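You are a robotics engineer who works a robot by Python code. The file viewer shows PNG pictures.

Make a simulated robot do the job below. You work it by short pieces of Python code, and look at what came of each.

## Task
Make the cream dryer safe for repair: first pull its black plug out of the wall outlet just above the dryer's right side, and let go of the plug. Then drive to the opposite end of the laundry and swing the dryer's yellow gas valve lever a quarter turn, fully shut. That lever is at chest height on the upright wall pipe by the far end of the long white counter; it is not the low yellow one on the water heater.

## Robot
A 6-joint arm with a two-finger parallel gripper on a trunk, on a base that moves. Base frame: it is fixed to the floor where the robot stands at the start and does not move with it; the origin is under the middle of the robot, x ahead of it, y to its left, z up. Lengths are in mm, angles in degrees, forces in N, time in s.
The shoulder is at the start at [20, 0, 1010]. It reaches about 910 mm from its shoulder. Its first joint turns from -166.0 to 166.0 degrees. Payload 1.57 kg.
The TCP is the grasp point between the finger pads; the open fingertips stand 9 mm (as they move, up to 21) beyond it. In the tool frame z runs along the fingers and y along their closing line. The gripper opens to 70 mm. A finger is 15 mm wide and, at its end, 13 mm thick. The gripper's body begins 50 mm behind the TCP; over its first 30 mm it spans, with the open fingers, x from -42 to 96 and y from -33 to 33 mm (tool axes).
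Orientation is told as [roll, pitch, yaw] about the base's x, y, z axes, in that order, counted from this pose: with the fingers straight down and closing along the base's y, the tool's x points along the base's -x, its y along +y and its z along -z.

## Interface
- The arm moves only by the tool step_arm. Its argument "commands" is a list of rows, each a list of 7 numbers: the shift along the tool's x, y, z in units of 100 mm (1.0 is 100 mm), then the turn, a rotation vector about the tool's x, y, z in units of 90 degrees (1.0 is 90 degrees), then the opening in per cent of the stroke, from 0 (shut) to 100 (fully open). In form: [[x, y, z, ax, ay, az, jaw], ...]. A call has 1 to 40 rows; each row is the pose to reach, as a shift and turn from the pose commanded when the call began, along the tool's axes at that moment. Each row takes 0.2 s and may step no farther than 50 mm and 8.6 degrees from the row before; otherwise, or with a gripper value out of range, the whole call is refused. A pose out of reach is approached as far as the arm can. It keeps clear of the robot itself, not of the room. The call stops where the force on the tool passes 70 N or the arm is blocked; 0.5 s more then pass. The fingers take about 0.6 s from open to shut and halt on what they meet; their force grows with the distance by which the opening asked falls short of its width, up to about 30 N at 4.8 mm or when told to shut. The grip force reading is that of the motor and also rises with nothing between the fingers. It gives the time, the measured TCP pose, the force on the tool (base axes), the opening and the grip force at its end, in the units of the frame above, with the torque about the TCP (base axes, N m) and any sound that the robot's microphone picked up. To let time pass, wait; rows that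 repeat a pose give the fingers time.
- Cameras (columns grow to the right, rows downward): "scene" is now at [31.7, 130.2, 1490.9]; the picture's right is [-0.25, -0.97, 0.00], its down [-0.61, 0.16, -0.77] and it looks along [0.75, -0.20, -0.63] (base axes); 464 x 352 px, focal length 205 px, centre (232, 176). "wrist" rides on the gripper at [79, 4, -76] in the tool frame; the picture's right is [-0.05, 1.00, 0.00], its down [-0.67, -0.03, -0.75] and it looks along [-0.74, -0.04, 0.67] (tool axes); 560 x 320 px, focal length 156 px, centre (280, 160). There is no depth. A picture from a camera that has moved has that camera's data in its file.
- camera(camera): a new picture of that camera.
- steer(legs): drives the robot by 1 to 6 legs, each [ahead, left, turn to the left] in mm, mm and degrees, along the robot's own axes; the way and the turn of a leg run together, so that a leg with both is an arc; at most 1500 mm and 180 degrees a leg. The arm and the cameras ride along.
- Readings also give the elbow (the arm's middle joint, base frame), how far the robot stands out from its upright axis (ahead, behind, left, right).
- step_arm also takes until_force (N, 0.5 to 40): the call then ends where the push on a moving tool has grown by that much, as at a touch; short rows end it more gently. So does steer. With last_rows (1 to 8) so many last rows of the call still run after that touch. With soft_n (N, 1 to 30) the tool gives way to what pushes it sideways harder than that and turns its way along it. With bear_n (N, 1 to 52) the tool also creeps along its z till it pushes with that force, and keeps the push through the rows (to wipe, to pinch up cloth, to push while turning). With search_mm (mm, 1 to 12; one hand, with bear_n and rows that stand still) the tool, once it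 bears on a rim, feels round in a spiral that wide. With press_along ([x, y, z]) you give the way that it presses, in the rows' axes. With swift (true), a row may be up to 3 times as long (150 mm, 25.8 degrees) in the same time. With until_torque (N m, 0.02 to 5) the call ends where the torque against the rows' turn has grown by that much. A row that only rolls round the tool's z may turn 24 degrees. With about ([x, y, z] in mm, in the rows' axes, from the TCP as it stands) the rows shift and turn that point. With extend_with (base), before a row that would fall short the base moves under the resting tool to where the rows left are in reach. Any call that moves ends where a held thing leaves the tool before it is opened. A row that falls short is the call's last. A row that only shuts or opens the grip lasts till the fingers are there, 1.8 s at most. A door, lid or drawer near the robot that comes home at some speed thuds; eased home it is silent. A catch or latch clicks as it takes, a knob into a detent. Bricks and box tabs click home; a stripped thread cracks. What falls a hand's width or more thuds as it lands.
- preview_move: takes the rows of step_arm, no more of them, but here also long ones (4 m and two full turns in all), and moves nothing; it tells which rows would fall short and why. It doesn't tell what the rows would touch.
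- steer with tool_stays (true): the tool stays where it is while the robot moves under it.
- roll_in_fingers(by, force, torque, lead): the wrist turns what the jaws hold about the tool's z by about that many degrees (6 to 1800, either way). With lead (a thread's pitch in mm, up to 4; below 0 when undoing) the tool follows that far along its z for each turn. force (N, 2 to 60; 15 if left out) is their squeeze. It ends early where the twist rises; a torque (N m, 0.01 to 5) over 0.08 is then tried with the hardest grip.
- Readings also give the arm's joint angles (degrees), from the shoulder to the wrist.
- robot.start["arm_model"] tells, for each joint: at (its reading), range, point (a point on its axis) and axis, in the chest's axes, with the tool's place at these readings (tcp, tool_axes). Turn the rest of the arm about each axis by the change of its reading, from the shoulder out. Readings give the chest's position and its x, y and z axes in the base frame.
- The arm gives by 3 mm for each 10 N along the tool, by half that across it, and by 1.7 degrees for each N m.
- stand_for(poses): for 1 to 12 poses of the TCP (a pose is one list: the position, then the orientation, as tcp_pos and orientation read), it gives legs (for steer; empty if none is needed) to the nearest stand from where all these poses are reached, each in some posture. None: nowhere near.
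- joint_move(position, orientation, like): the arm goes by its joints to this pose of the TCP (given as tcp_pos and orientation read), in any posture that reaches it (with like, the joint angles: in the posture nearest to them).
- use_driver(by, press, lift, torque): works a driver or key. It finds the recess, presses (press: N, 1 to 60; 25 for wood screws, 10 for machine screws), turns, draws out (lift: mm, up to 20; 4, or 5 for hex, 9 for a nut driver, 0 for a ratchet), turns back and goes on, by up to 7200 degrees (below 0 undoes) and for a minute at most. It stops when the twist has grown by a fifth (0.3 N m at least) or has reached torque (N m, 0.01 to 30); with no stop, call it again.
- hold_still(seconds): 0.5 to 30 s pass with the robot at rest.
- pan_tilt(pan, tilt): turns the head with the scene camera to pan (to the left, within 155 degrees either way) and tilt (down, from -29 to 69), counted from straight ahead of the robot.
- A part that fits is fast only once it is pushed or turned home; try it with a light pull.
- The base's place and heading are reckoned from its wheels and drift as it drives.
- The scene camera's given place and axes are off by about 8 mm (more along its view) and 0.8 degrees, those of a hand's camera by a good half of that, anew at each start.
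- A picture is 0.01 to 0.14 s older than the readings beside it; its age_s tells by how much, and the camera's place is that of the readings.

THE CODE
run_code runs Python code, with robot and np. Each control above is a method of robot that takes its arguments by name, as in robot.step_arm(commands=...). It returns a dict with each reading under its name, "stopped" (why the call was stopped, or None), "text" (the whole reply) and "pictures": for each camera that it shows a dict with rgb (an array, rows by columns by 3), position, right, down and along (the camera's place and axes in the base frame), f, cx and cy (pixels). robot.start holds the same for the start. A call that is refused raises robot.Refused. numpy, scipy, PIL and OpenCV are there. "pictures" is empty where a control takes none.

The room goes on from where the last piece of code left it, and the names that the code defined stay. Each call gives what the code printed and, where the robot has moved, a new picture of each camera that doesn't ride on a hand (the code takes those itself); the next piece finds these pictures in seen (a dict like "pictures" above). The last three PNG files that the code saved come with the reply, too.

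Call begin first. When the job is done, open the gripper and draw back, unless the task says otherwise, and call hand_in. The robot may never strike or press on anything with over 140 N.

Request:
begin()

```text
The code runs in /workdir/runs/start0.
time: 0.0
tcp_pos: [328.8, -271.5, 1216.6]
orientation: [0.0, 0.1, 0.0]
contact_force: [-0.1, -0.8, 0.4]
ft_torque: [0.02, -0.01, 0.02]
gripper_width: 69.8
gripper_force: 0.1
joint angles: [41.3, 2.2, 0.0, 88.4, 0.0, 89.4, -41.4]
elbow: [58.1, -36.2, 1373.3]
robot x, y, heading: [0.8, 2.1, 0.1]
stands out: [384.0, 364.0, 327.0, 326.0]
chest position: [0.8, -0.2, 1013.8]
chest axes: [[1.0, 0.0, -0.0008], [0.0, 1.0, -0.0001], [0.0008, 0.0001, 1.0]]
head pan, tilt: [-14.6, 39.3]
at 0 s; pictures: scene
```

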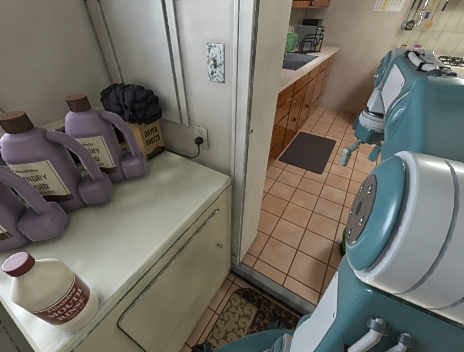

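```python
import numpy as np, cv2, json
from PIL import Image
print({k:v for k,v in robot.start.items() if k not in ('pictures',)})
print([m for m in dir(robot) if not m.startswith('_')])
def save(p,name,s=2,crop=None):
    im=p['rgb']
    if crop: im=im[crop[1]:crop[3],crop[0]:crop[2]]
    im=cv2.resize(im,None,fx=s,fy=s,interpolation=cv2.INTER_CUBIC)
    Image.fromarray(im).save(name)
r=robot.camera(camera='scene'); ps=r['pictures']['scene']
print({k:v for k,v in ps.items() if k!='rgb'})
save(ps,'s.png',3)
r=robot.camera(camera='wrist'); pw=r['pictures']['wrist']
print({k:v for k,v in pw.items() if k!='rgb'})
save(pw,'w.png',2)
```

```text
{'stopped': None, 'text': 'time: 0.0\ntcp_pos: [328.8, -271.5, 1216.6]\norientation: [0.0, 0.1, 0.0]\ncontact_force: [-0.1, -0.8, 0.4]\nft_torque: [0.02, -0.01, 0.02]\ngripper_width: 69.8\ngripper_force: 0.1\njoint angles: [41.3, 2.2, 0.0, 88.4, 0.0, 89.4, -41.4]\nelbow: [58.1, -36.2, 1373.3]\nrobot x, y, heading: [0.8, 2.1, 0.1]\nstands out: [384.0, 364.0, 327.0, 326.0]\nchest position: [0.8, -0.2, 1013.8]\nchest axes: [[1.0, 0.0, -0.0008], [0.0, 1.0, -0.0001], [0.0008, 0.0001, 1.0]]\nhead pan, tilt: [-14.6, 39.3]', 'time': 0.0, 'tcp_pos': [328.8, -271.5, 1216.6], 'orientation': [0.0, 0.1, 0.0], 'contact_force': [-0.1, -0.8, 0.4], 'ft_torque': [0.02, -0.01, 0.02], 'gripper_width': 69.8, 'gripper_force': 0.1, 'joint angles': [41.3, 2.2, 0.0, 88.4, 0.0, 89.4, -41.4], 'elbow': [58.1, -36.2, 1373.3], 'robot x, y, heading': [0.8, 2.1, 0.1], 'stands out': [384.0, 364.0, 327.0, 326.0], 'chest position': [0.8, -0.2, 1013.8], 'chest axes': [[1.0, 0.0, -0.0008], [0.0, 1.0, -0.0001], [0.0008, 0.0001, 1.0]], 'head pan, tilt': [-14.6, 39.3], 'arm_model': {'at': [41.32, 2.23, 0.0, 88.35, 0.03, 89.36, -41.36], 'range': [[-164.0, 164.0], [-84.0, 118.0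], [0.0, 0.0], [2.0, 147.0], [-164.0, 164.0], [-115.0, 115.0], [-172.0, 172.0]], 'point': [[19.4, -0.1, -170.1], [19.2, -0.1, -2.6], [22.3, -2.9, 105.9], [58.1, -34.5, 357.8], [144.4, -110.3, 394.7], [327.1, -271.0, 392.4], [327.2, -271.0, 322.4]], 'axis': [[0.0008, 0.0001, -1.0], [0.6602, 0.7511, 0.0005], [0.0, 0.0, 0.0], [0.6602, 0.7511, 0.0005], [0.751, -0.6602, -0.0097], [0.6602, 0.7511, 0.001], [0.0018, -0.0002, -1.0]], 'slides': [False, False, False, False, False, False, False], 'tcp': [327.5, -271.0, 201.3], 'tool_axes': [[-1.0, -0.0007, -0.0018], [-0.0007, 1.0, -0.0002], [0.0018, -0.0002, -1.0]]}}
['Refused', 'start']
{'position': array([  31.7,  130.2, 1490.9]), 'right': array([-2.521e-01, -9.677e-01,  3.000e-04]), 'down': array([-0.6136,  0.1596, -0.7733]), 'along': array([ 0.7483, -0.1951, -0.634 ]), 'f': 205.3, 'cx': 232.0, 'cy': 176.0, 'age_s': 0.119}
{'position': array([ 250.3, -267.4, 1293.2]), 'right': array([5.120e-02, 9.987e-01, 7.000e-04]), 'down': array([ 0.6661, -0.0346,  0.745 ]), 'along': array([ 0.7441, -0.0378, -0.667 ]), 'f': 155.5, 'cx': 280.0, 'cy': 160.0, 'age_s': 0.103}
at 0 s; pictures: s.png, w.png
```

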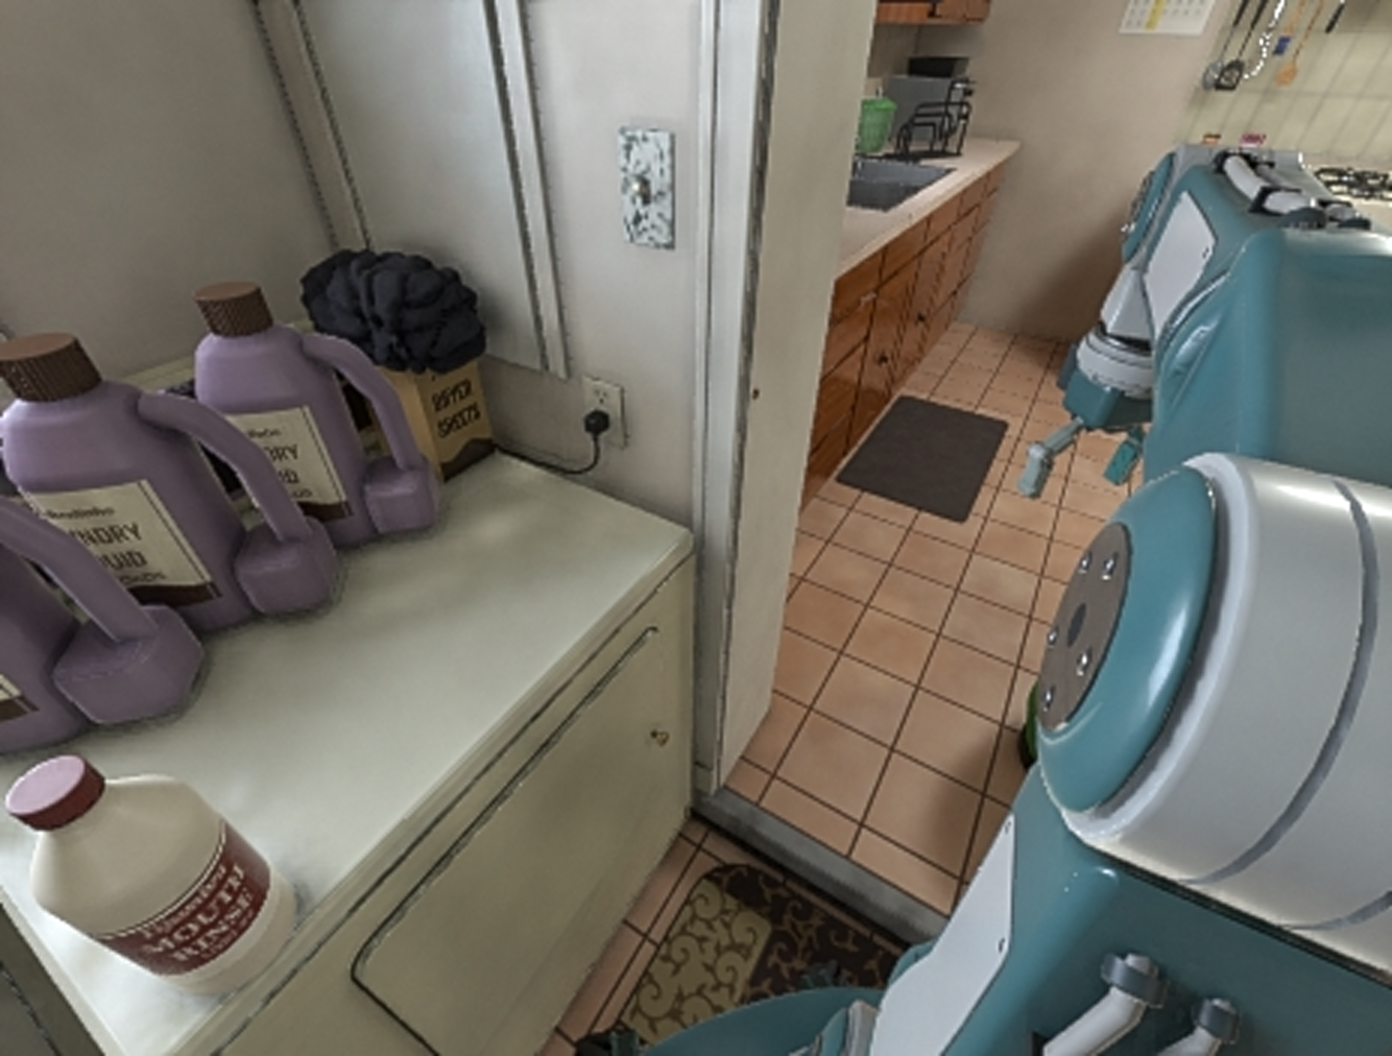

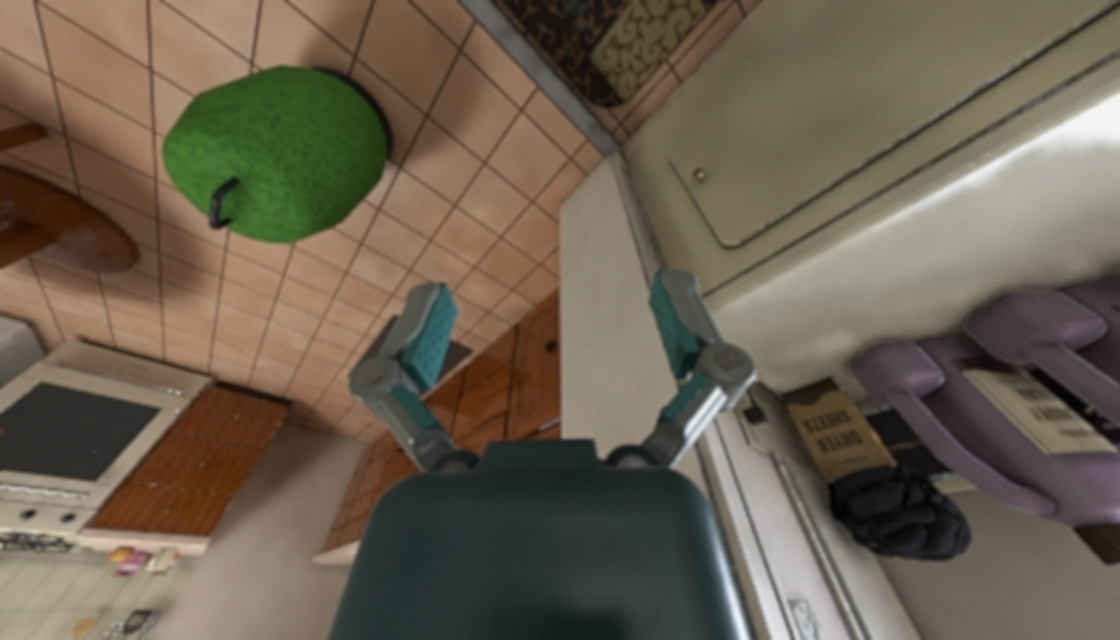

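```python
shots={}
def look(name,pan,tilt,s=2.5,out=None):
    r=robot.pan_tilt(pan=pan,tilt=tilt)
    p=robot.camera(camera='scene')['pictures']['scene']
    shots[name]=p
    save(p,out or name+'.png',s)
    print(name,r['stopped'],p['position'],p['along'])
    return p
shots['s0']=ps; shots['w0']=pw
look('a',20,30);look('b',85,30);look('c',150,25)
```

```text
a None [  34.6  188.  1506.4] [ 0.8125  0.297  -0.5016]
b None [ -50.2  253.  1506.5] [ 0.075   0.8621 -0.5012]
c None [-146.9  204.8 1515.5] [-0.7847  0.4543 -0.4217]
at 5 s; pictures: scene, a.png, b.png, c.png
```

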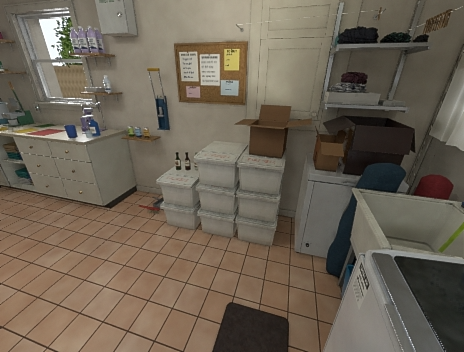

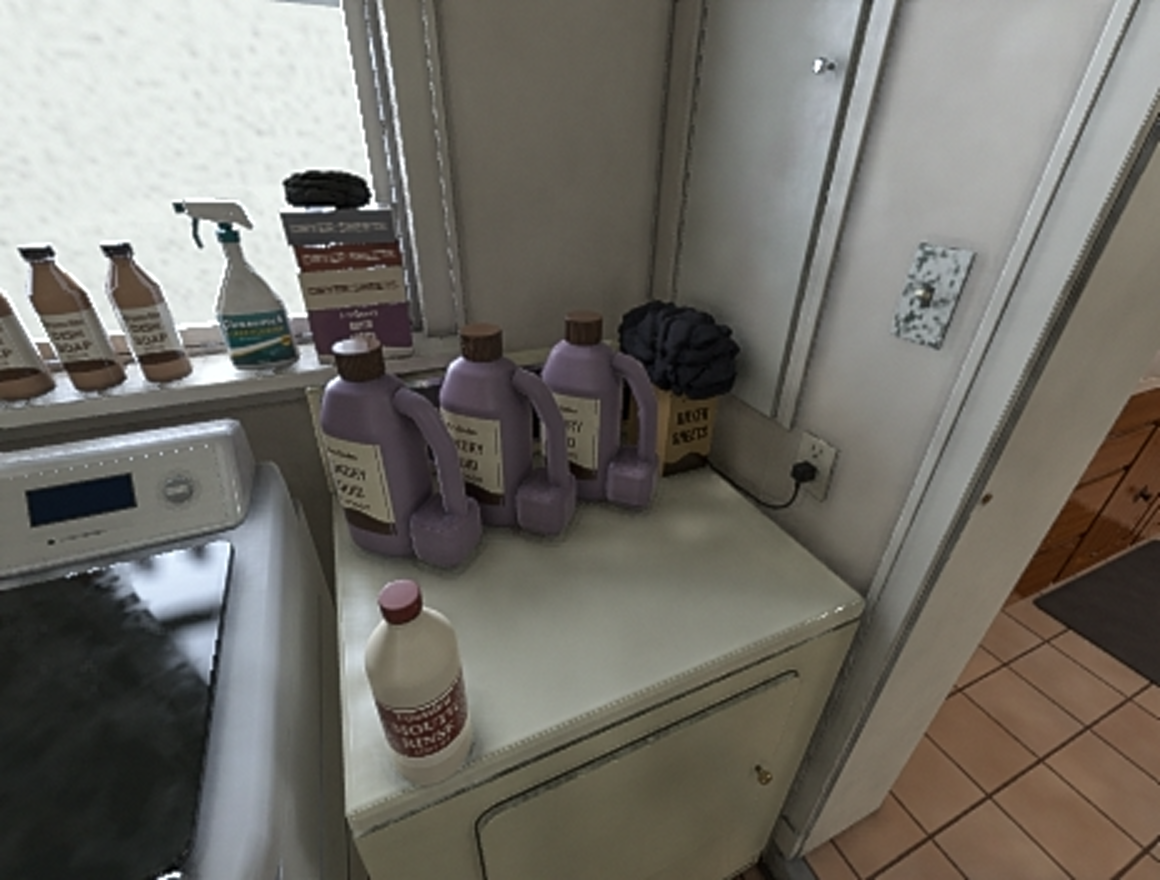

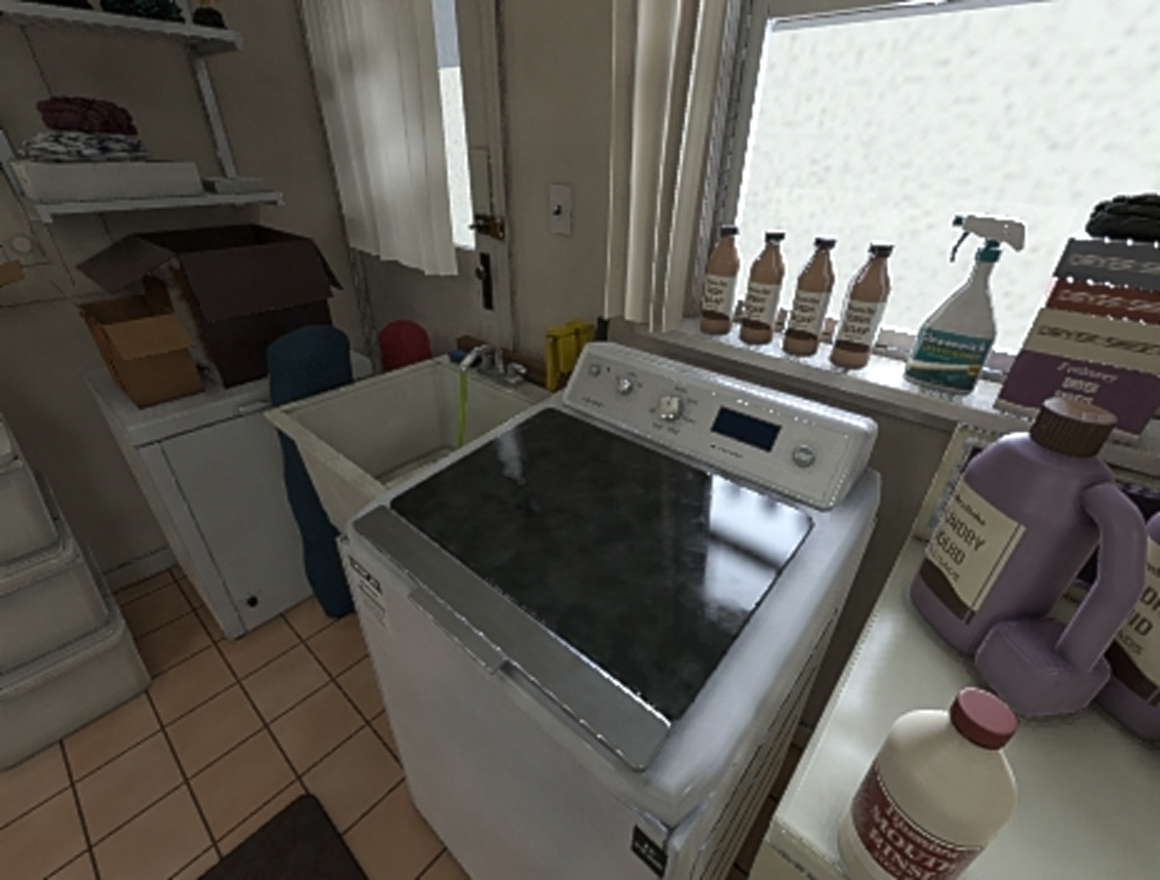

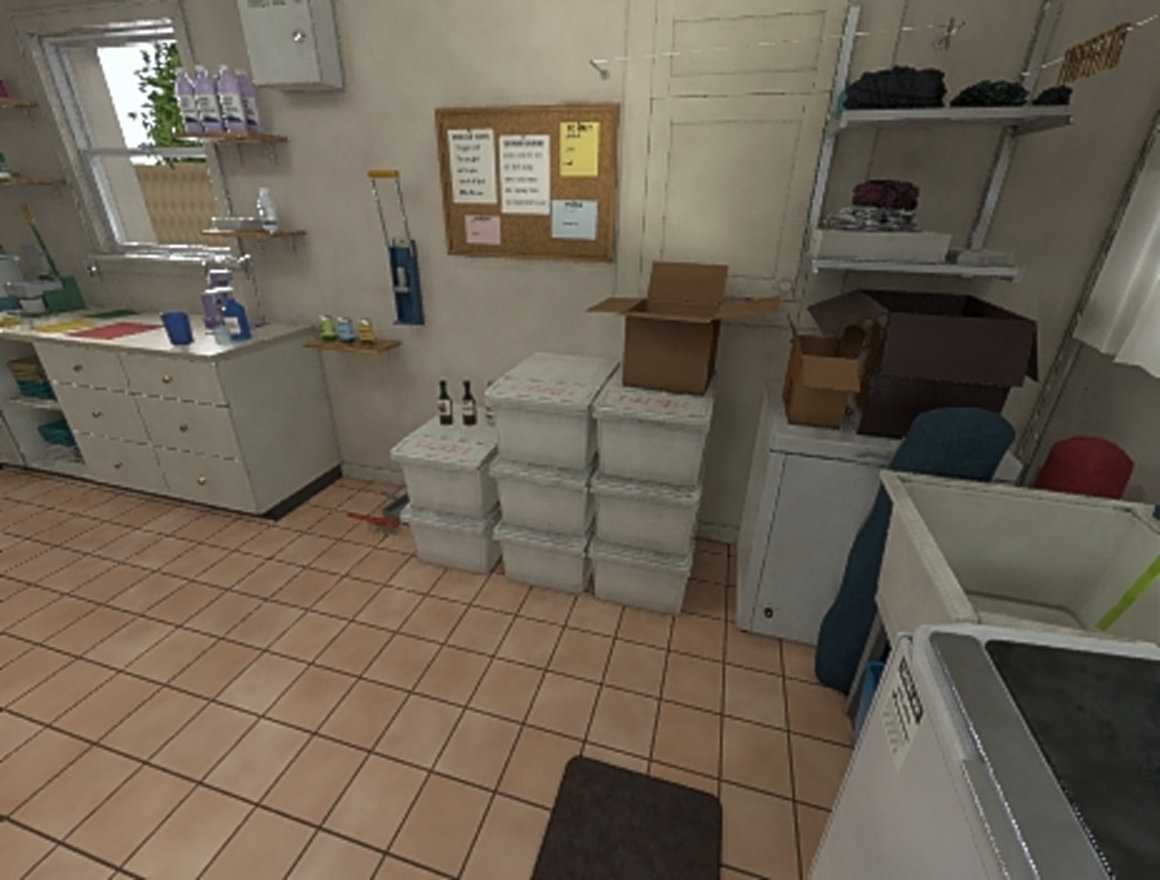

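```python
look('d',-150,20);look('e',-95,30);look('f',-150,60)
```

```text
d None [-148.   102.3 1524.3] [-0.8133 -0.4701 -0.3428]
e None [ -67.6   54.7 1506.6] [-0.0758 -0.8625 -0.5004]
f None [-121.3  117.7 1460.8] [-0.4341 -0.251  -0.8652]
at 13 s; pictures: scene, d.png, e.png, f.png
```

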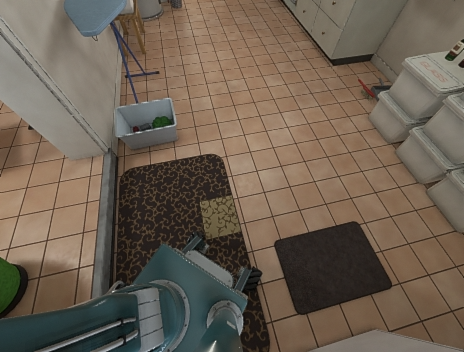

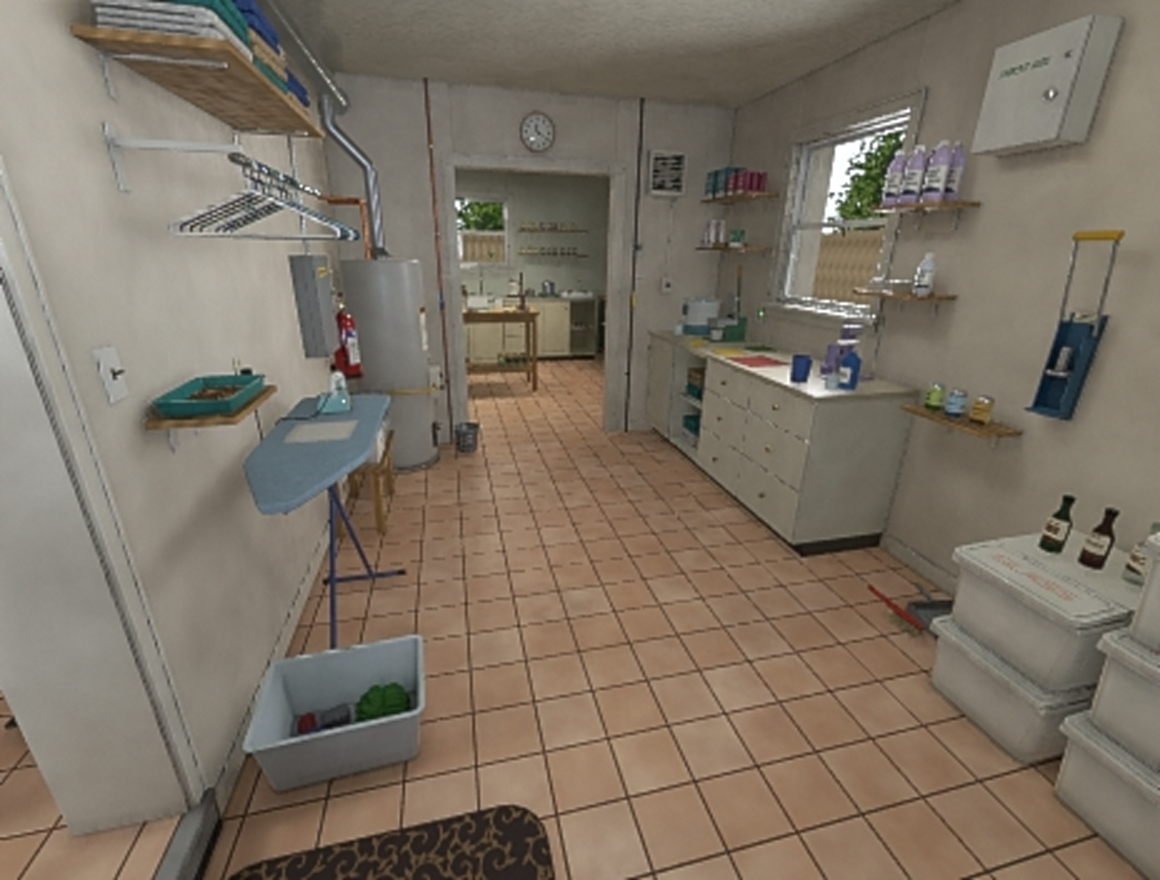

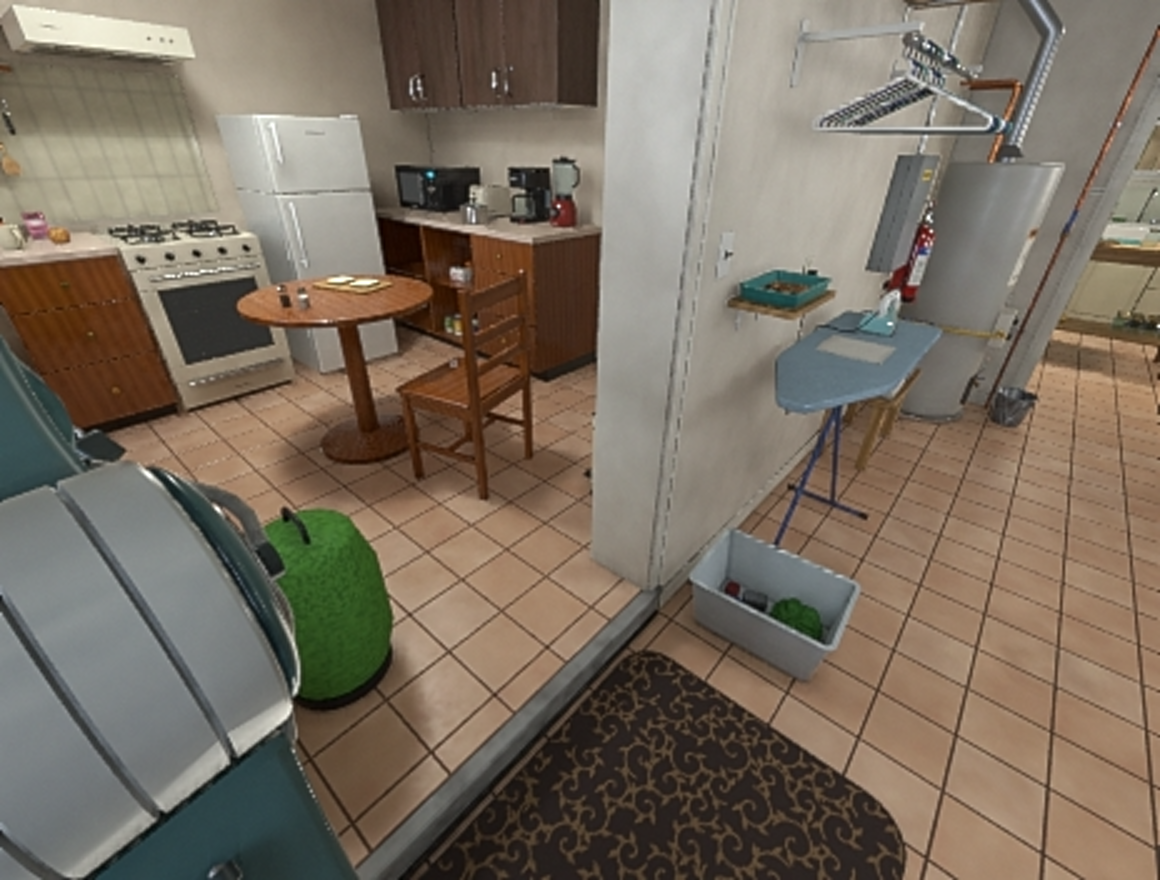

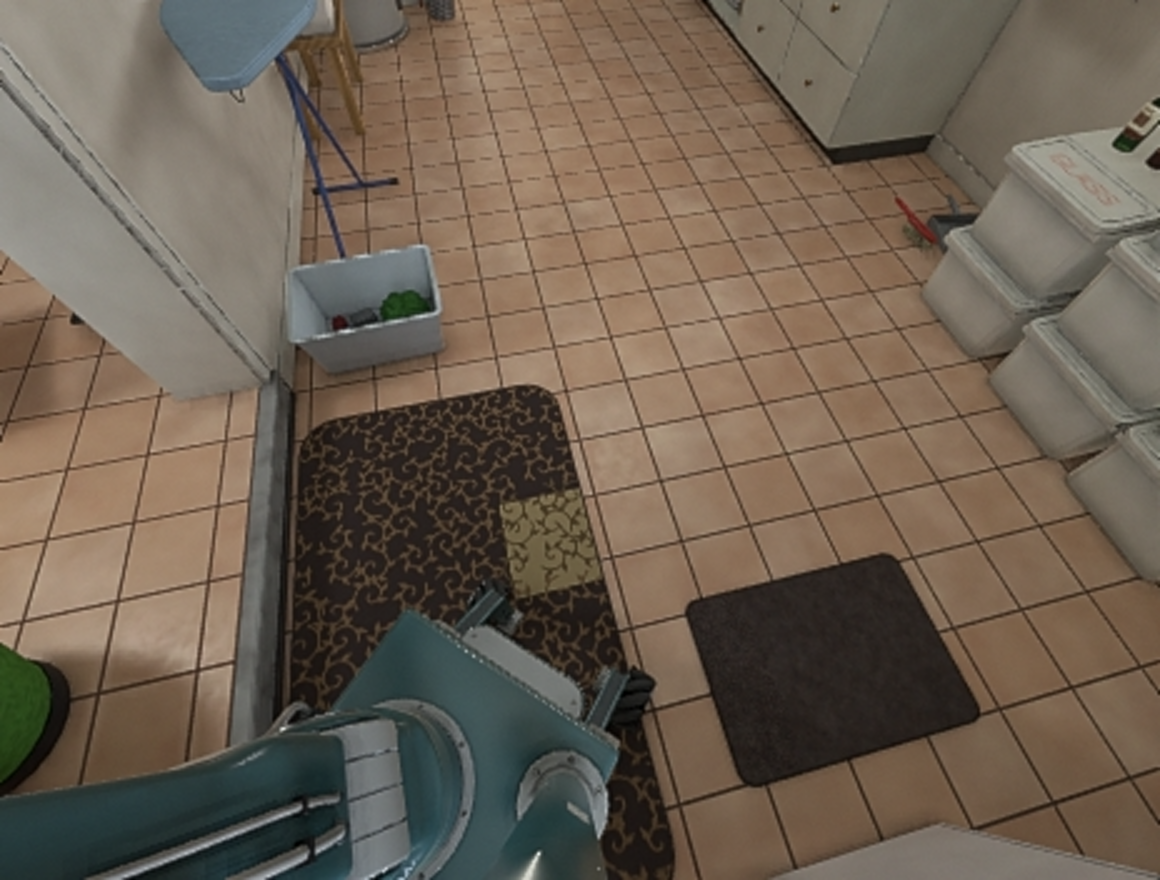

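```python
def ray(p,u,v):
    d=p['along']+p['right']*(u-p['cx'])/p['f']+p['down']*(v-p['cy'])/p['f']
    return d/np.linalg.norm(d)
def onz(p,u,v,z=0):
    d=ray(p,u,v); t=(z-p['position'][2])/d[2]; return p['position']+t*d
def tri(obs):
    A=np.zeros((3,3));b=np.zeros(3)
    for p,u,v in obs:
        d=ray(p,u,v);M=np.eye(3)-np.outer(d,d);A+=M;b+=M@p['position']
    X=np.linalg.solve(A,b)
    return X,[round(float(np.linalg.norm(np.cross(X-p['position'],ray(p,u,v)))),1) for p,u,v in obs]
def proj(p,X):
    d=np.array(X)-p['position'];z=d@p['along']
    return np.array([p['cx']+p['f']*(d@p['right'])/z,p['cy']+p['f']*(d@p['down'])/z])
np.set_printoptions(precision=1,suppress=True)
f=shots['f']
for uv in [(293,400),(270,730),(275,375),(830,162),(930,148),(445,350),(330,373),(398,182),(690,605),(750,785),(980,715),(890,553)]:
    print(uv,onz(f,uv[0]/2.5,uv[1]/2.5))
s0=shots['s0'];a=shots['a'];w0=shots['w0']
print('thr',onz(s0,693/3,815/3),onz(s0,930/3,940/3))
print('plug',tri([(s0,596/3,421/3),(a,803/2.5,471/2.5),(w0,755/2,413/2)]))
print('corner',tri([(s0,692/3,535/3),(a,862/2.5,603/2.5),(w0,712/2,308/2)]))
print('knob',tri([(s0,659/3,737/3),(a,764/2.5,774/2.5),(w0,699/2,175/2)]))
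print('switch',tri([(s0,640/3,190/3),(a,922/2.5,294/2.5),(w0,803/2,620/2)]))
d=shots['d']
for uv in [(626,432),(650,430),(800,555),(880,545),(445,445),(605,432)]:
    print(uv,onz(d,uv[0]/2.5,uv[1]/2.5))
save(s0,'z.png',8,(160,100,250,190))
save(a,'z2.png',8,(280,150,370,240))
```

```text
(293, 400) [ -496.6 -1241.4     0. ]
(270, 730) [ 249.5 -554.7    0. ]
(275, 375) [ -542.5 -1376.5     0. ]
(830, 162) [-2788.7   -40.5     0. ]
(930, 148) [-3149.3   350.8     0. ]
(445, 350) [-936.1 -924.7    0. ]
(330, 373) [ -646.9 -1214.      0. ]
(398, 182) [-1628.6 -1730.4     0. ]
(690, 605) [-549.4  222.9    0. ]
(750, 785) [-238.9  515.2    0. ]
(980, 715) [-666.9  962.8    0. ]
(890, 553) [-977.7  667.7    0. ]
thr [726.8 -43.8   0. ] [ 345.2 -460.4    0. ]
plug (array([ 837.5,   77.8, 1032.3]), [10.5, 6.2, 5.9])
corner (array([662.9, -22.9, 928.6]), [14.4, 8.7, 15.7])
knob (array([595.9,  47. , 556.1]), [12.8, 5.6, 13.0])
switch (array([ 807.6,    1.8, 1331.8]), [14.7, 6.5, 19.6])
(626, 432) [-4156.  -1733.5     0. ]
(650, 430) [-4316.7 -1567.2     0. ]
(800, 555) [-2797.2   -64.4     0. ]
(880, 545) [-3126.9   305.      0. ]
(445, 445) [-3087.1 -2912.1     0. ]
(605, 432) [-4060.7 -1898.      0. ]
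at 13 s; pictures: z.png, z2.png
```

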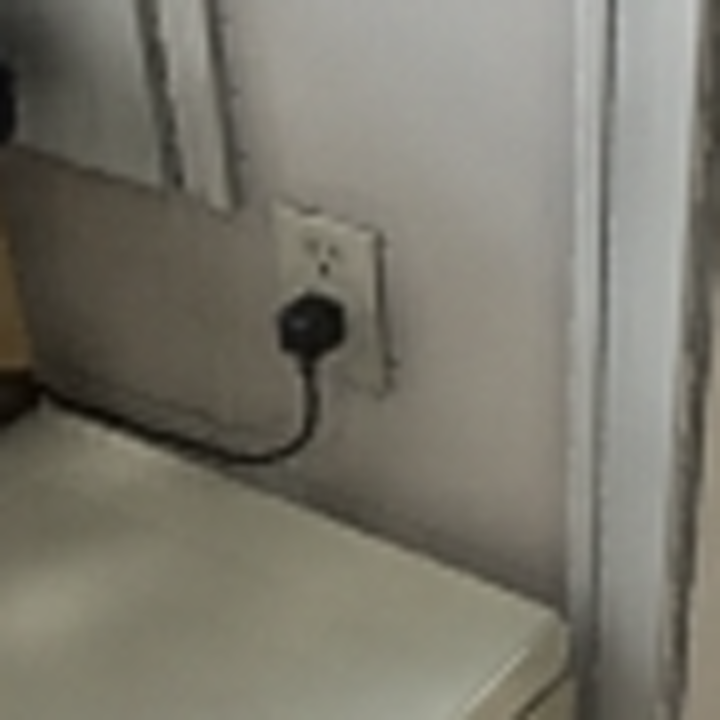

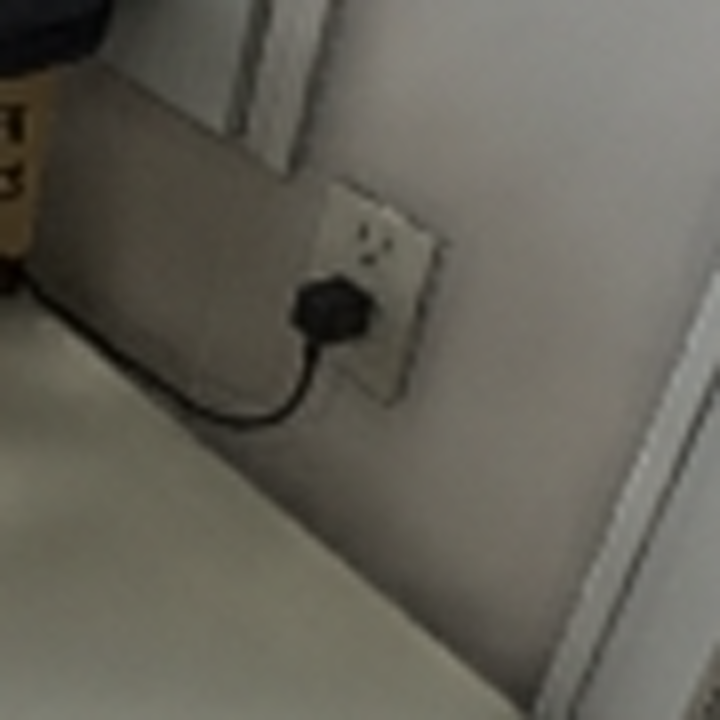

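```python
TH=np.radians(43.4)
U=np.array([np.cos(TH),np.sin(TH),0]);V=np.array([-np.sin(TH),np.cos(TH),0]);Z=np.array([0,0,1.])
def uv(X): return np.array([X@U,X@V,X[2]])
def xyz(u,v,z): return u*U+v*V+z*Z
for n,(u,v) in dict(b3a=(648,510),b3b=(612,512),b2=(550,535),b1=(450,570),rinse=(432,780),fl=(350,820),fr=(862,603),box=(710,468),box2=(662,478)).items():
    print(n,uv(onz(a,u/2.5,v/2.5,925)))
print('wheel',onz(f,485/2.5,590/2.5,100),onz(f,648/2.5,685/2.5,100))
look('g',20,69);look('h',100,69);look('i',-40,69)
```

```text
b3a [ 791.6 -297.2  925. ]
b3b [ 812.4 -234.2  925. ]
b2 [ 797.7 -108.6  925. ]
b1 [782.   64.8 925. ]
rinse [480.8 142.  925. ]
fl [475.5 222.9 925. ]
fr [ 476.7 -474.1  925. ]
box [ 863.  -484.9  925. ]
box2 [ 870.7 -374.8  925. ]
wheel [-286.1 -264.9  100. ] [-297.6  204.7  100. ]
g None [  -2.7  174.3 1450.7] [ 0.3  0.1 -0.9]
h None [ -69.4  212.8 1450.7] [-0.1  0.4 -0.9]
i None [ -13.1  115.3 1450.7] [ 0.3 -0.2 -0.9]
at 20 s; pictures: scene, g.png, h.png, i.png
```

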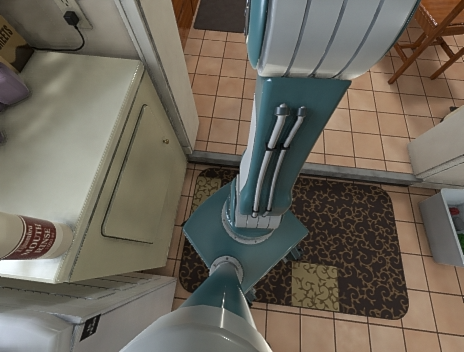

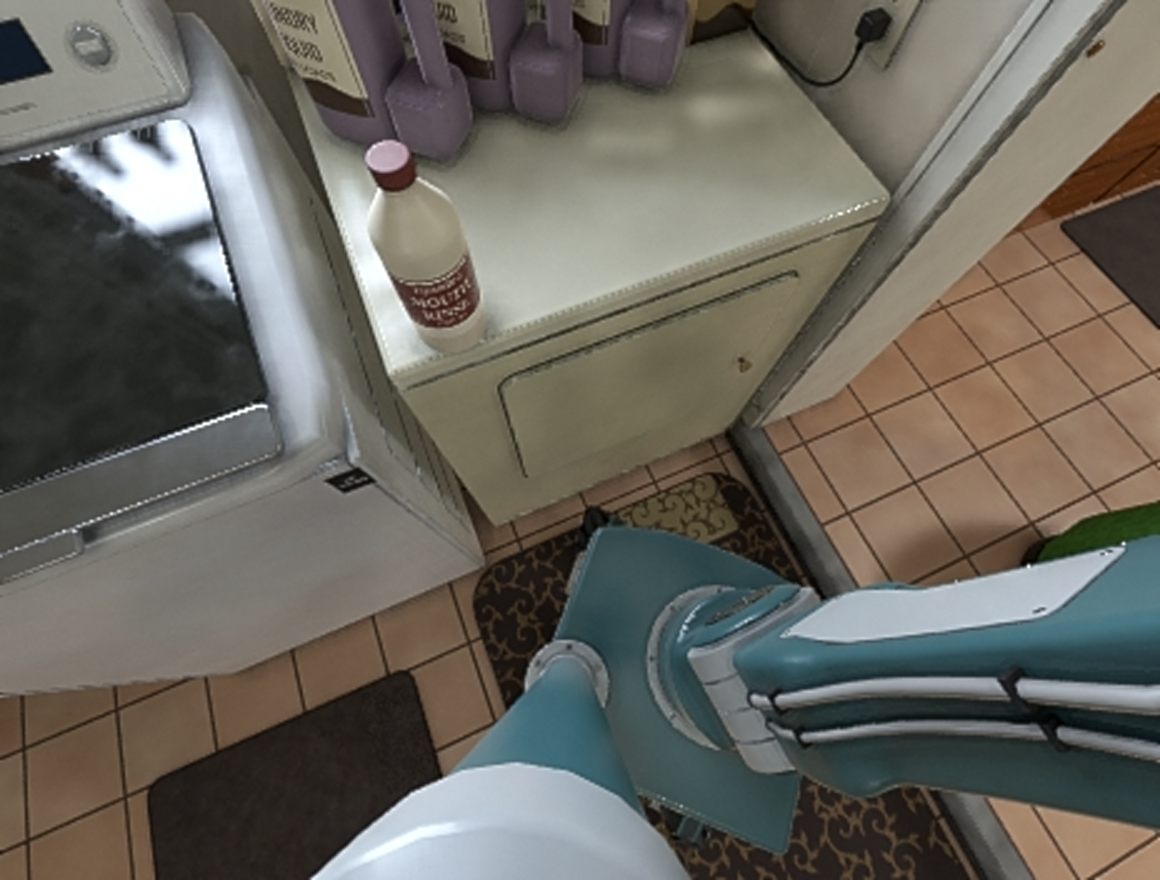

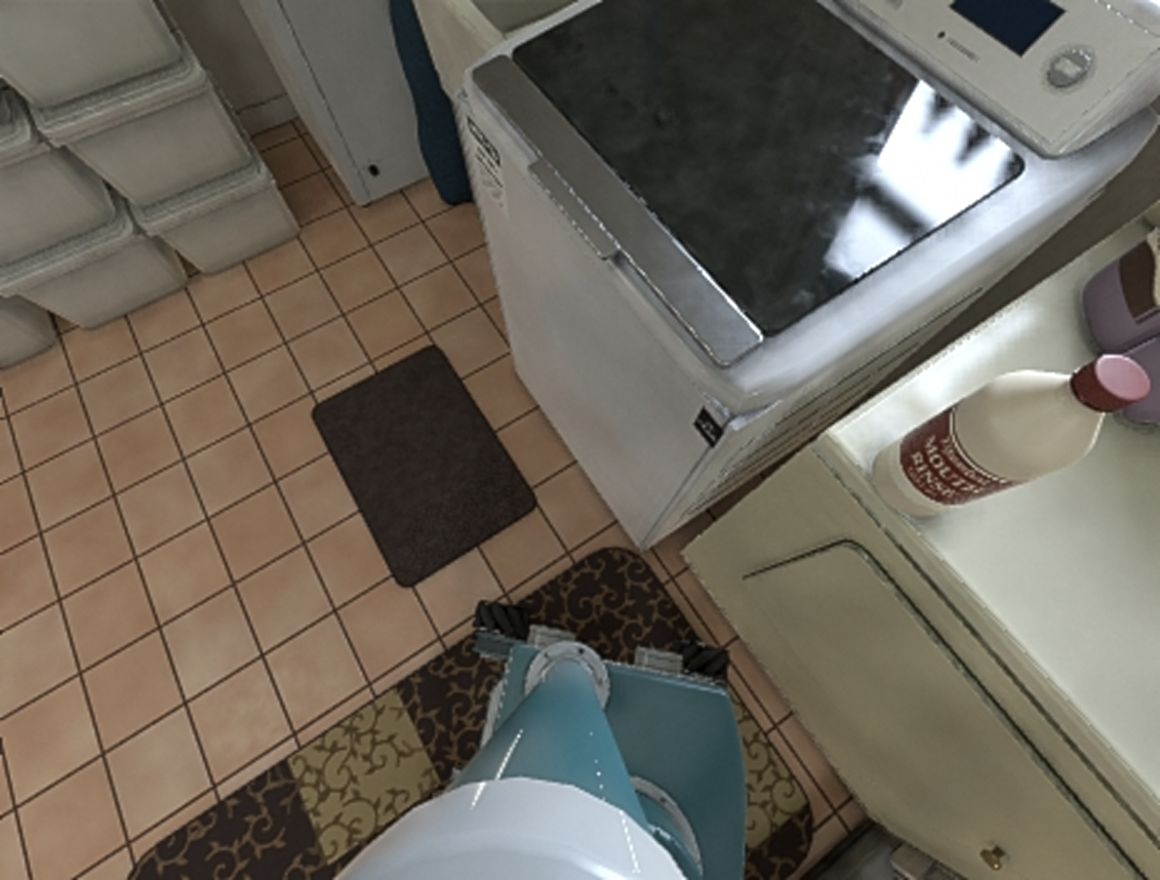

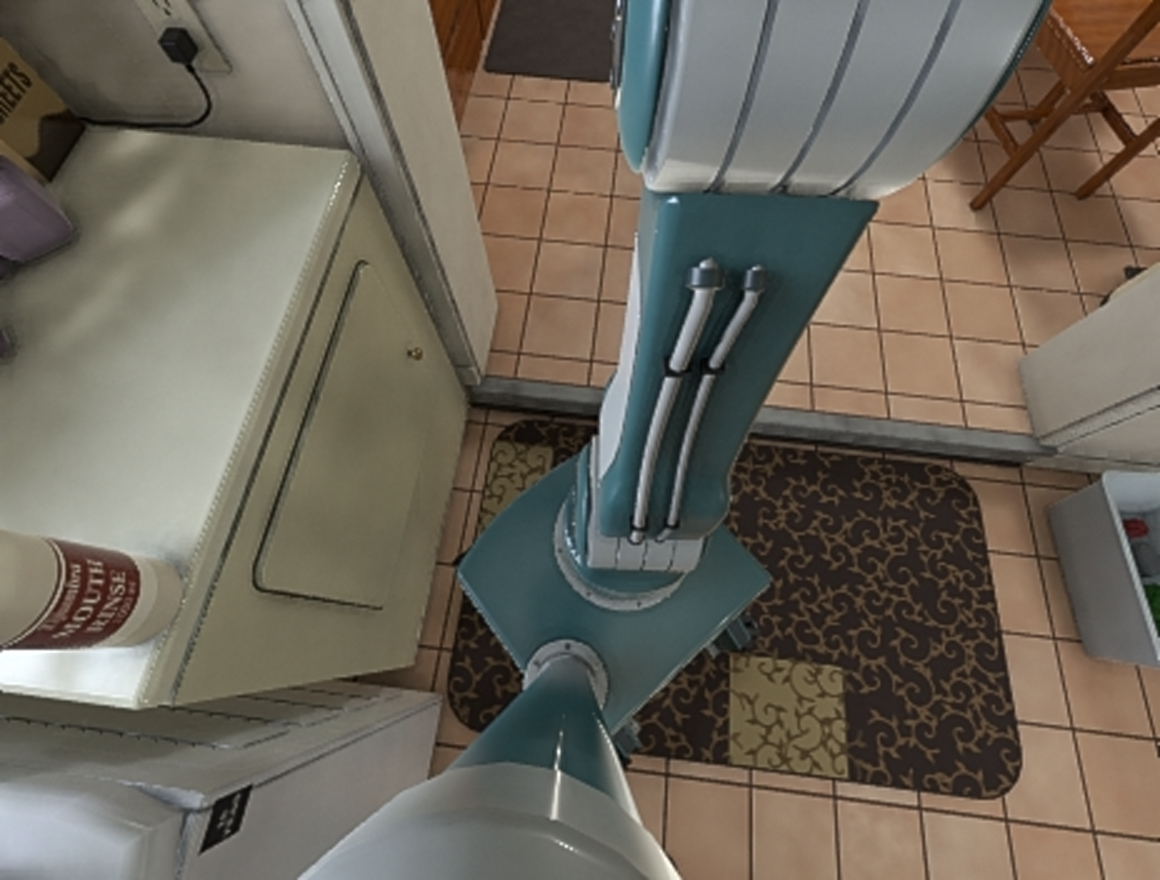

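```python
g,h,i_=shots['g'],shots['h'],shots['i']
print('washer corner',uv(onz(h,645/2.5,548/2.5)),uv(onz(g,484/2.5,565/2.5)),uv(onz(h,515/2.5,370/2.5)))
print('washer top corner',uv(tri([(h,735/2.5,418/2.5),(g,350/2.5,460/2.5),(shots['b'],672/2.5,835/2.5)])[0]))
print('dryer foot',uv(onz(h,683/2.5,552/2.5)),uv(onz(g,495/2.5,525/2.5)),uv(onz(g,727/2.5,428/2.5)))
print('thr',uv(onz(i_,472/2.5,403/2.5)),uv(onz(i_,1035/2.5,465/2.5)))
print('wheels',onz(h,727/2.5,655/2.5,130),onz(h,476/2.5,602/2.5,130))
print('plug',[ (uv(x[0]),x[1]) for x in [tri([(s0,596/3,421/3),(a,803/2.5,471/2.5),(w0,755/2,413/2),(g,872/2.5,25/2.5),(i_,178/2.5,45/2.5)])]])
from scipy.spatial.transform import Rotation as Rot
R0=np.diag([-1.,1,-1])
def R_of(o): return Rot.from_euler('xyz',o,degrees=True).as_matrix()@R0
def o_of(R): return Rot.from_matrix(R@R0.T).as_euler('xyz',degrees=True)
def Rtool(zdir,xhint):
    z=np.array(zdir,float);z/=np.linalg.norm(z);x=np.array(xhint,float);x=x-z*(x@z);x/=np.linalg.norm(x)
    return np.stack([x,np.cross(z,x),z],1)
def Rplug(t): t=np.radians(t); return Rtool(-V*np.cos(t)-Z*np.sin(t),Z)
print(o_of(Rplug(25)))
poses=[list(xyz(662,-515,1032))+list(o_of(Rplug(25))),list(xyz(662,-400,1060))+list(o_of(Rplug(25))),list(xyz(662,-430,945))+list(o_of(Rplug(45)))]
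print(robot.stand_for(poses=poses)['text'])
```

```text
washer corner [379.9 304.3   0. ] [401.4 296.    0. ] [364.9 991.9   0. ]
washer top corner [431.5 323.9 807.2]
dryer foot [462.  236.9   0. ] [494.5 229.8   0. ] [ 494.3 -524.5    0. ]
thr [ 483. -553.    0.] [-1221.3  -545.5     0. ]
wheels [278.8 241.8 130. ] [-337.6  254.8  130. ]
plug [(array([ 651. , -517.1, 1034.7]), [10.3, 13.0, 4.7, 9.4, 16.3])]
[  0.   65.  133.4]
legs: [[150.0, 0.0, 0.0], [0.0, 0.0, -30.0]]
at 20 s; pictures: scene
```

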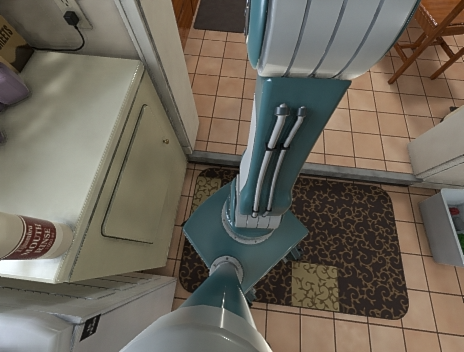

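```python
def show(r,keys=('stopped','tcp_pos','orientation','contact_force','ft_torque','gripper_width','gripper_force','joint angles','elbow','robot x, y, heading','stands out')):
    global last
    last=r
    print({k:r.get(k) for k in keys})
    ex=[l for l in r['text'].split('\n') if not any(l.startswith(k) for k in ('time','tcp_pos','orientation','contact_force','ft_torque','gripper_','joint angles','elbow','robot x','stands out','chest','head pan'))]
    if ex: print('  >>',ex)
r=robot.steer(legs=[[5,-78,0],[0,0,43.4]]);show(r)
look('j',-10,50)
```

```text
{'stopped': None, 'tcp_pos': [429.3, -46.2, 1215.7], 'orientation': [-0.2, 0.1, 43.5], 'contact_force': [0.9, 0.2, -0.4], 'ft_torque': [0.03, -0.01, -0.04], 'gripper_width': 69.8, 'gripper_force': 0.0, 'joint angles': [41.4, 2.4, 0.0, 88.3, 0.0, 89.4, -41.5], 'elbow': [71.7, -63.2, 1370.7], 'robot x, y, heading': [2.7, -76.3, 43.5], 'stands out': [384.0, 342.0, 319.0, 331.0]}
j None [ -73.8   39.9 1474.2] [ 0.5  0.4 -0.8]
at 25 s; pictures: scene, j.png
```

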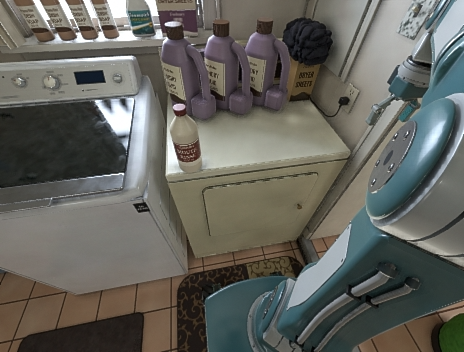

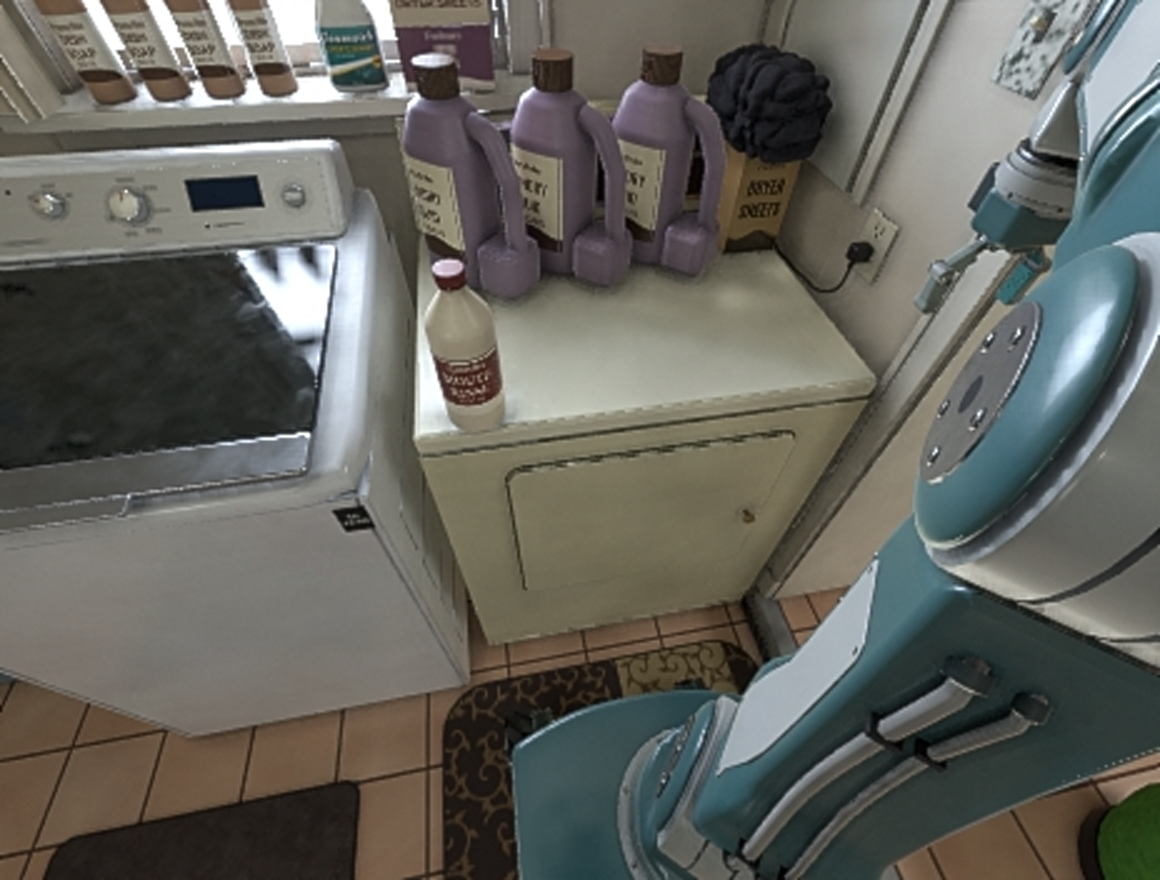

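```python
from scipy.optimize import least_squares
AM=robot.start['arm_model']
def fk(q,pts=False):
    T=np.eye(4);P=[]
    for k in range(7):
        ax=np.array(AM['axis'][k]);p=np.array(AM['point'][k])
        P.append((T@np.r_[p,1])[:3])
        if np.linalg.norm(ax)<.5: continue
        Rk=Rot.from_rotvec(ax/np.linalg.norm(ax)*np.radians(q[k]-AM['at'][k])).as_matrix()
        Tk=np.eye(4);Tk[:3,:3]=Rk;Tk[:3,3]=p-Rk@p;T=T@Tk
    pos=(T@np.r_[AM['tcp'],1])[:3];R=T[:3,:3]@np.array(AM['tool_axes']).T
    return (pos,R,P) if pts else (pos,R)
def chest(r=None):
    r=r or last
    return np.array(r['chest position']),np.array(r['chest axes']).T
def ik(p,R,q0,ch=None):
    c,C=ch or chest()
    pc=C.T@(p-c);Rc=C.T@R
    idx=[0,1,3,4,5,6]
    def res(x):
        q=np.zeros(7);q[idx]=x;pp,RR=fk(q)
        return np.r_[pp-pc,200*Rot.from_matrix(RR.T@Rc).as_rotvec()]
    s=least_squares(res,np.array(q0,float)[idx]);q=np.zeros(7);q[idx]=s.x
    return q,np.linalg.norm(s.fun)
def cur(): return np.array(last['tcp_pos']),R_of(last['orientation'])
def mkrows(way,jaw,mm=25,deg=6,frm=None):
    p0,Rr=frm or cur();rows=[];pa,Ra=p0,Rr
    for pb,Rb in way:
        rv=Rot.from_matrix(Ra.T@Rb).as_rotvec()
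        n=max(1,int(np.ceil(max(np.linalg.norm(pb-pa)/mm,np.degrees(np.linalg.norm(rv))/deg))))
        for k in range(1,n+1):
            p=pa+(pb-pa)*k/n;R=Ra@Rot.from_rotvec(rv*k/n).as_matrix()
            rows.append([float(x) for x in np.r_[Rr.T@(p-p0)/100,np.degrees(Rot.from_matrix(Rr.T@R).as_rotvec())/90,jaw]])
        pa,Ra=pb,Rb
    return rows
def go(p,R=None,jaw=100,mm=25,deg=6,**kw):
    if R is None: R=cur()[1]
    rows=mkrows([(np.array(p,float),R)],jaw,mm,deg)
    assert len(rows)<=40,len(rows)
    r=robot.step_arm(commands=rows,**kw);show(r);print('   uv',uv(np.array(r['tcp_pos'])));return r
def wr(name,s=2,crop=None):
    p=robot.camera(camera='wrist')['pictures']['wrist'];shots[name]=p;save(p,name+'.png',s,crop);return p
r=robot.hold_still(seconds=0.5);show(r)
c,C=chest();pp,RR=fk(last['joint angles']);print(c+C@pp,o_of(C@RR),uv(c))
q=last['joint angles']
for (bu,bv) in [(60,-130),(60,-60)]:
  ch=(xyz(bu,bv,1013.8),C)
  for t,P in [(25,(655,-350,1130)),(25,(655,-515,1034)),(45,(655,-430,945))]:
    qq,e=ik(xyz(*P),Rplug(t),[20,50,0,70,-70,80,0],ch);_,_,PP=fk(qq,True)
    print(bu,bv,t,qq,round(e,1),'elbow',uv(ch[0]+C@PP[3]),'wrist',uv(ch[0]+C@PP[5]))
rows=mkrows([(xyz(330,-270,1230),Rplug(25))],100)
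print(len(rows),robot.preview_move(commands=rows)['text'])
print(ik(xyz(330,-270,1230),Rplug(25),[20,20,0,100,-70,80,0]))
```

```text
{'stopped': None, 'tcp_pos': [429.4, -47.4, 1216.9], 'orientation': [0.0, 0.0, 43.4], 'contact_force': [-0.1, 0.2, 0.0], 'ft_torque': [0.0, 0.0, 0.03], 'gripper_width': 69.8, 'gripper_force': 0.1, 'joint angles': [41.3, 2.2, 0.0, 88.1, 0.0, 89.6, -41.3], 'elbow': [71.7, -63.2, 1370.7], 'robot x, y, heading': [3.2, -76.8, 43.5], 'stands out': [384.0, 340.0, 318.0, 331.0]}
  >> ['mean force: [-0.32, -0.15, -0.03]']
[ 429.3  -48.7 1215. ] [-0.1 -0.1 43.4] [ -49.1  -59.5 1012.2]
60 -130 25 [  4.7  32.8   0.   76.9 -67.5  77.8 -73.8] 0.0 elbow [ 306.4 -148.6 1295.2] wrist [ 655.1 -176.8 1210.8]
60 -130 25 [ 20.2  43.9   0.   73.6 -74.8  61.8 -70.9] 0.0 elbow [ 340.5 -226.2 1245.9] wrist [ 655.1 -341.8 1114.8]
60 -130 45 [ 16.   44.    0.   79.3 -54.6  56.5 -74.3] 0.0 elbow [ 347.5 -206.9 1245. ] wrist [ 655.1 -294.9 1080.2]
60 -60 25 [ 11.5  34.4   0.   74.1 -68.9  72.2 -77.4] 0.0 elbow [ 310.7 -107.1 1288.3] wrist [ 655.1 -176.8 1210.8]
60 -60 25 [ 26.1  48.7   0.   64.5 -74.2  57.8 -77.2] 0.0 elbow [ 346.3 -190.8 1221.3] wrist [ 655.1 -341.8 1114.8]
60 -60 45 [ 22.2  47.7   0.   72.5 -53.9  54.1 -81.2] 0.0 elbow [ 350.8 -170.9 1226.9] wrist [ 655.1 -294.9 1080.2]
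18 every row is in reach
(array([  5.9,  -4.8,   0. , 110.9, -67.1,  78. , -77.6]), np.float64(9.055493924353623e-12))
at 26 s; pictures: scene
```

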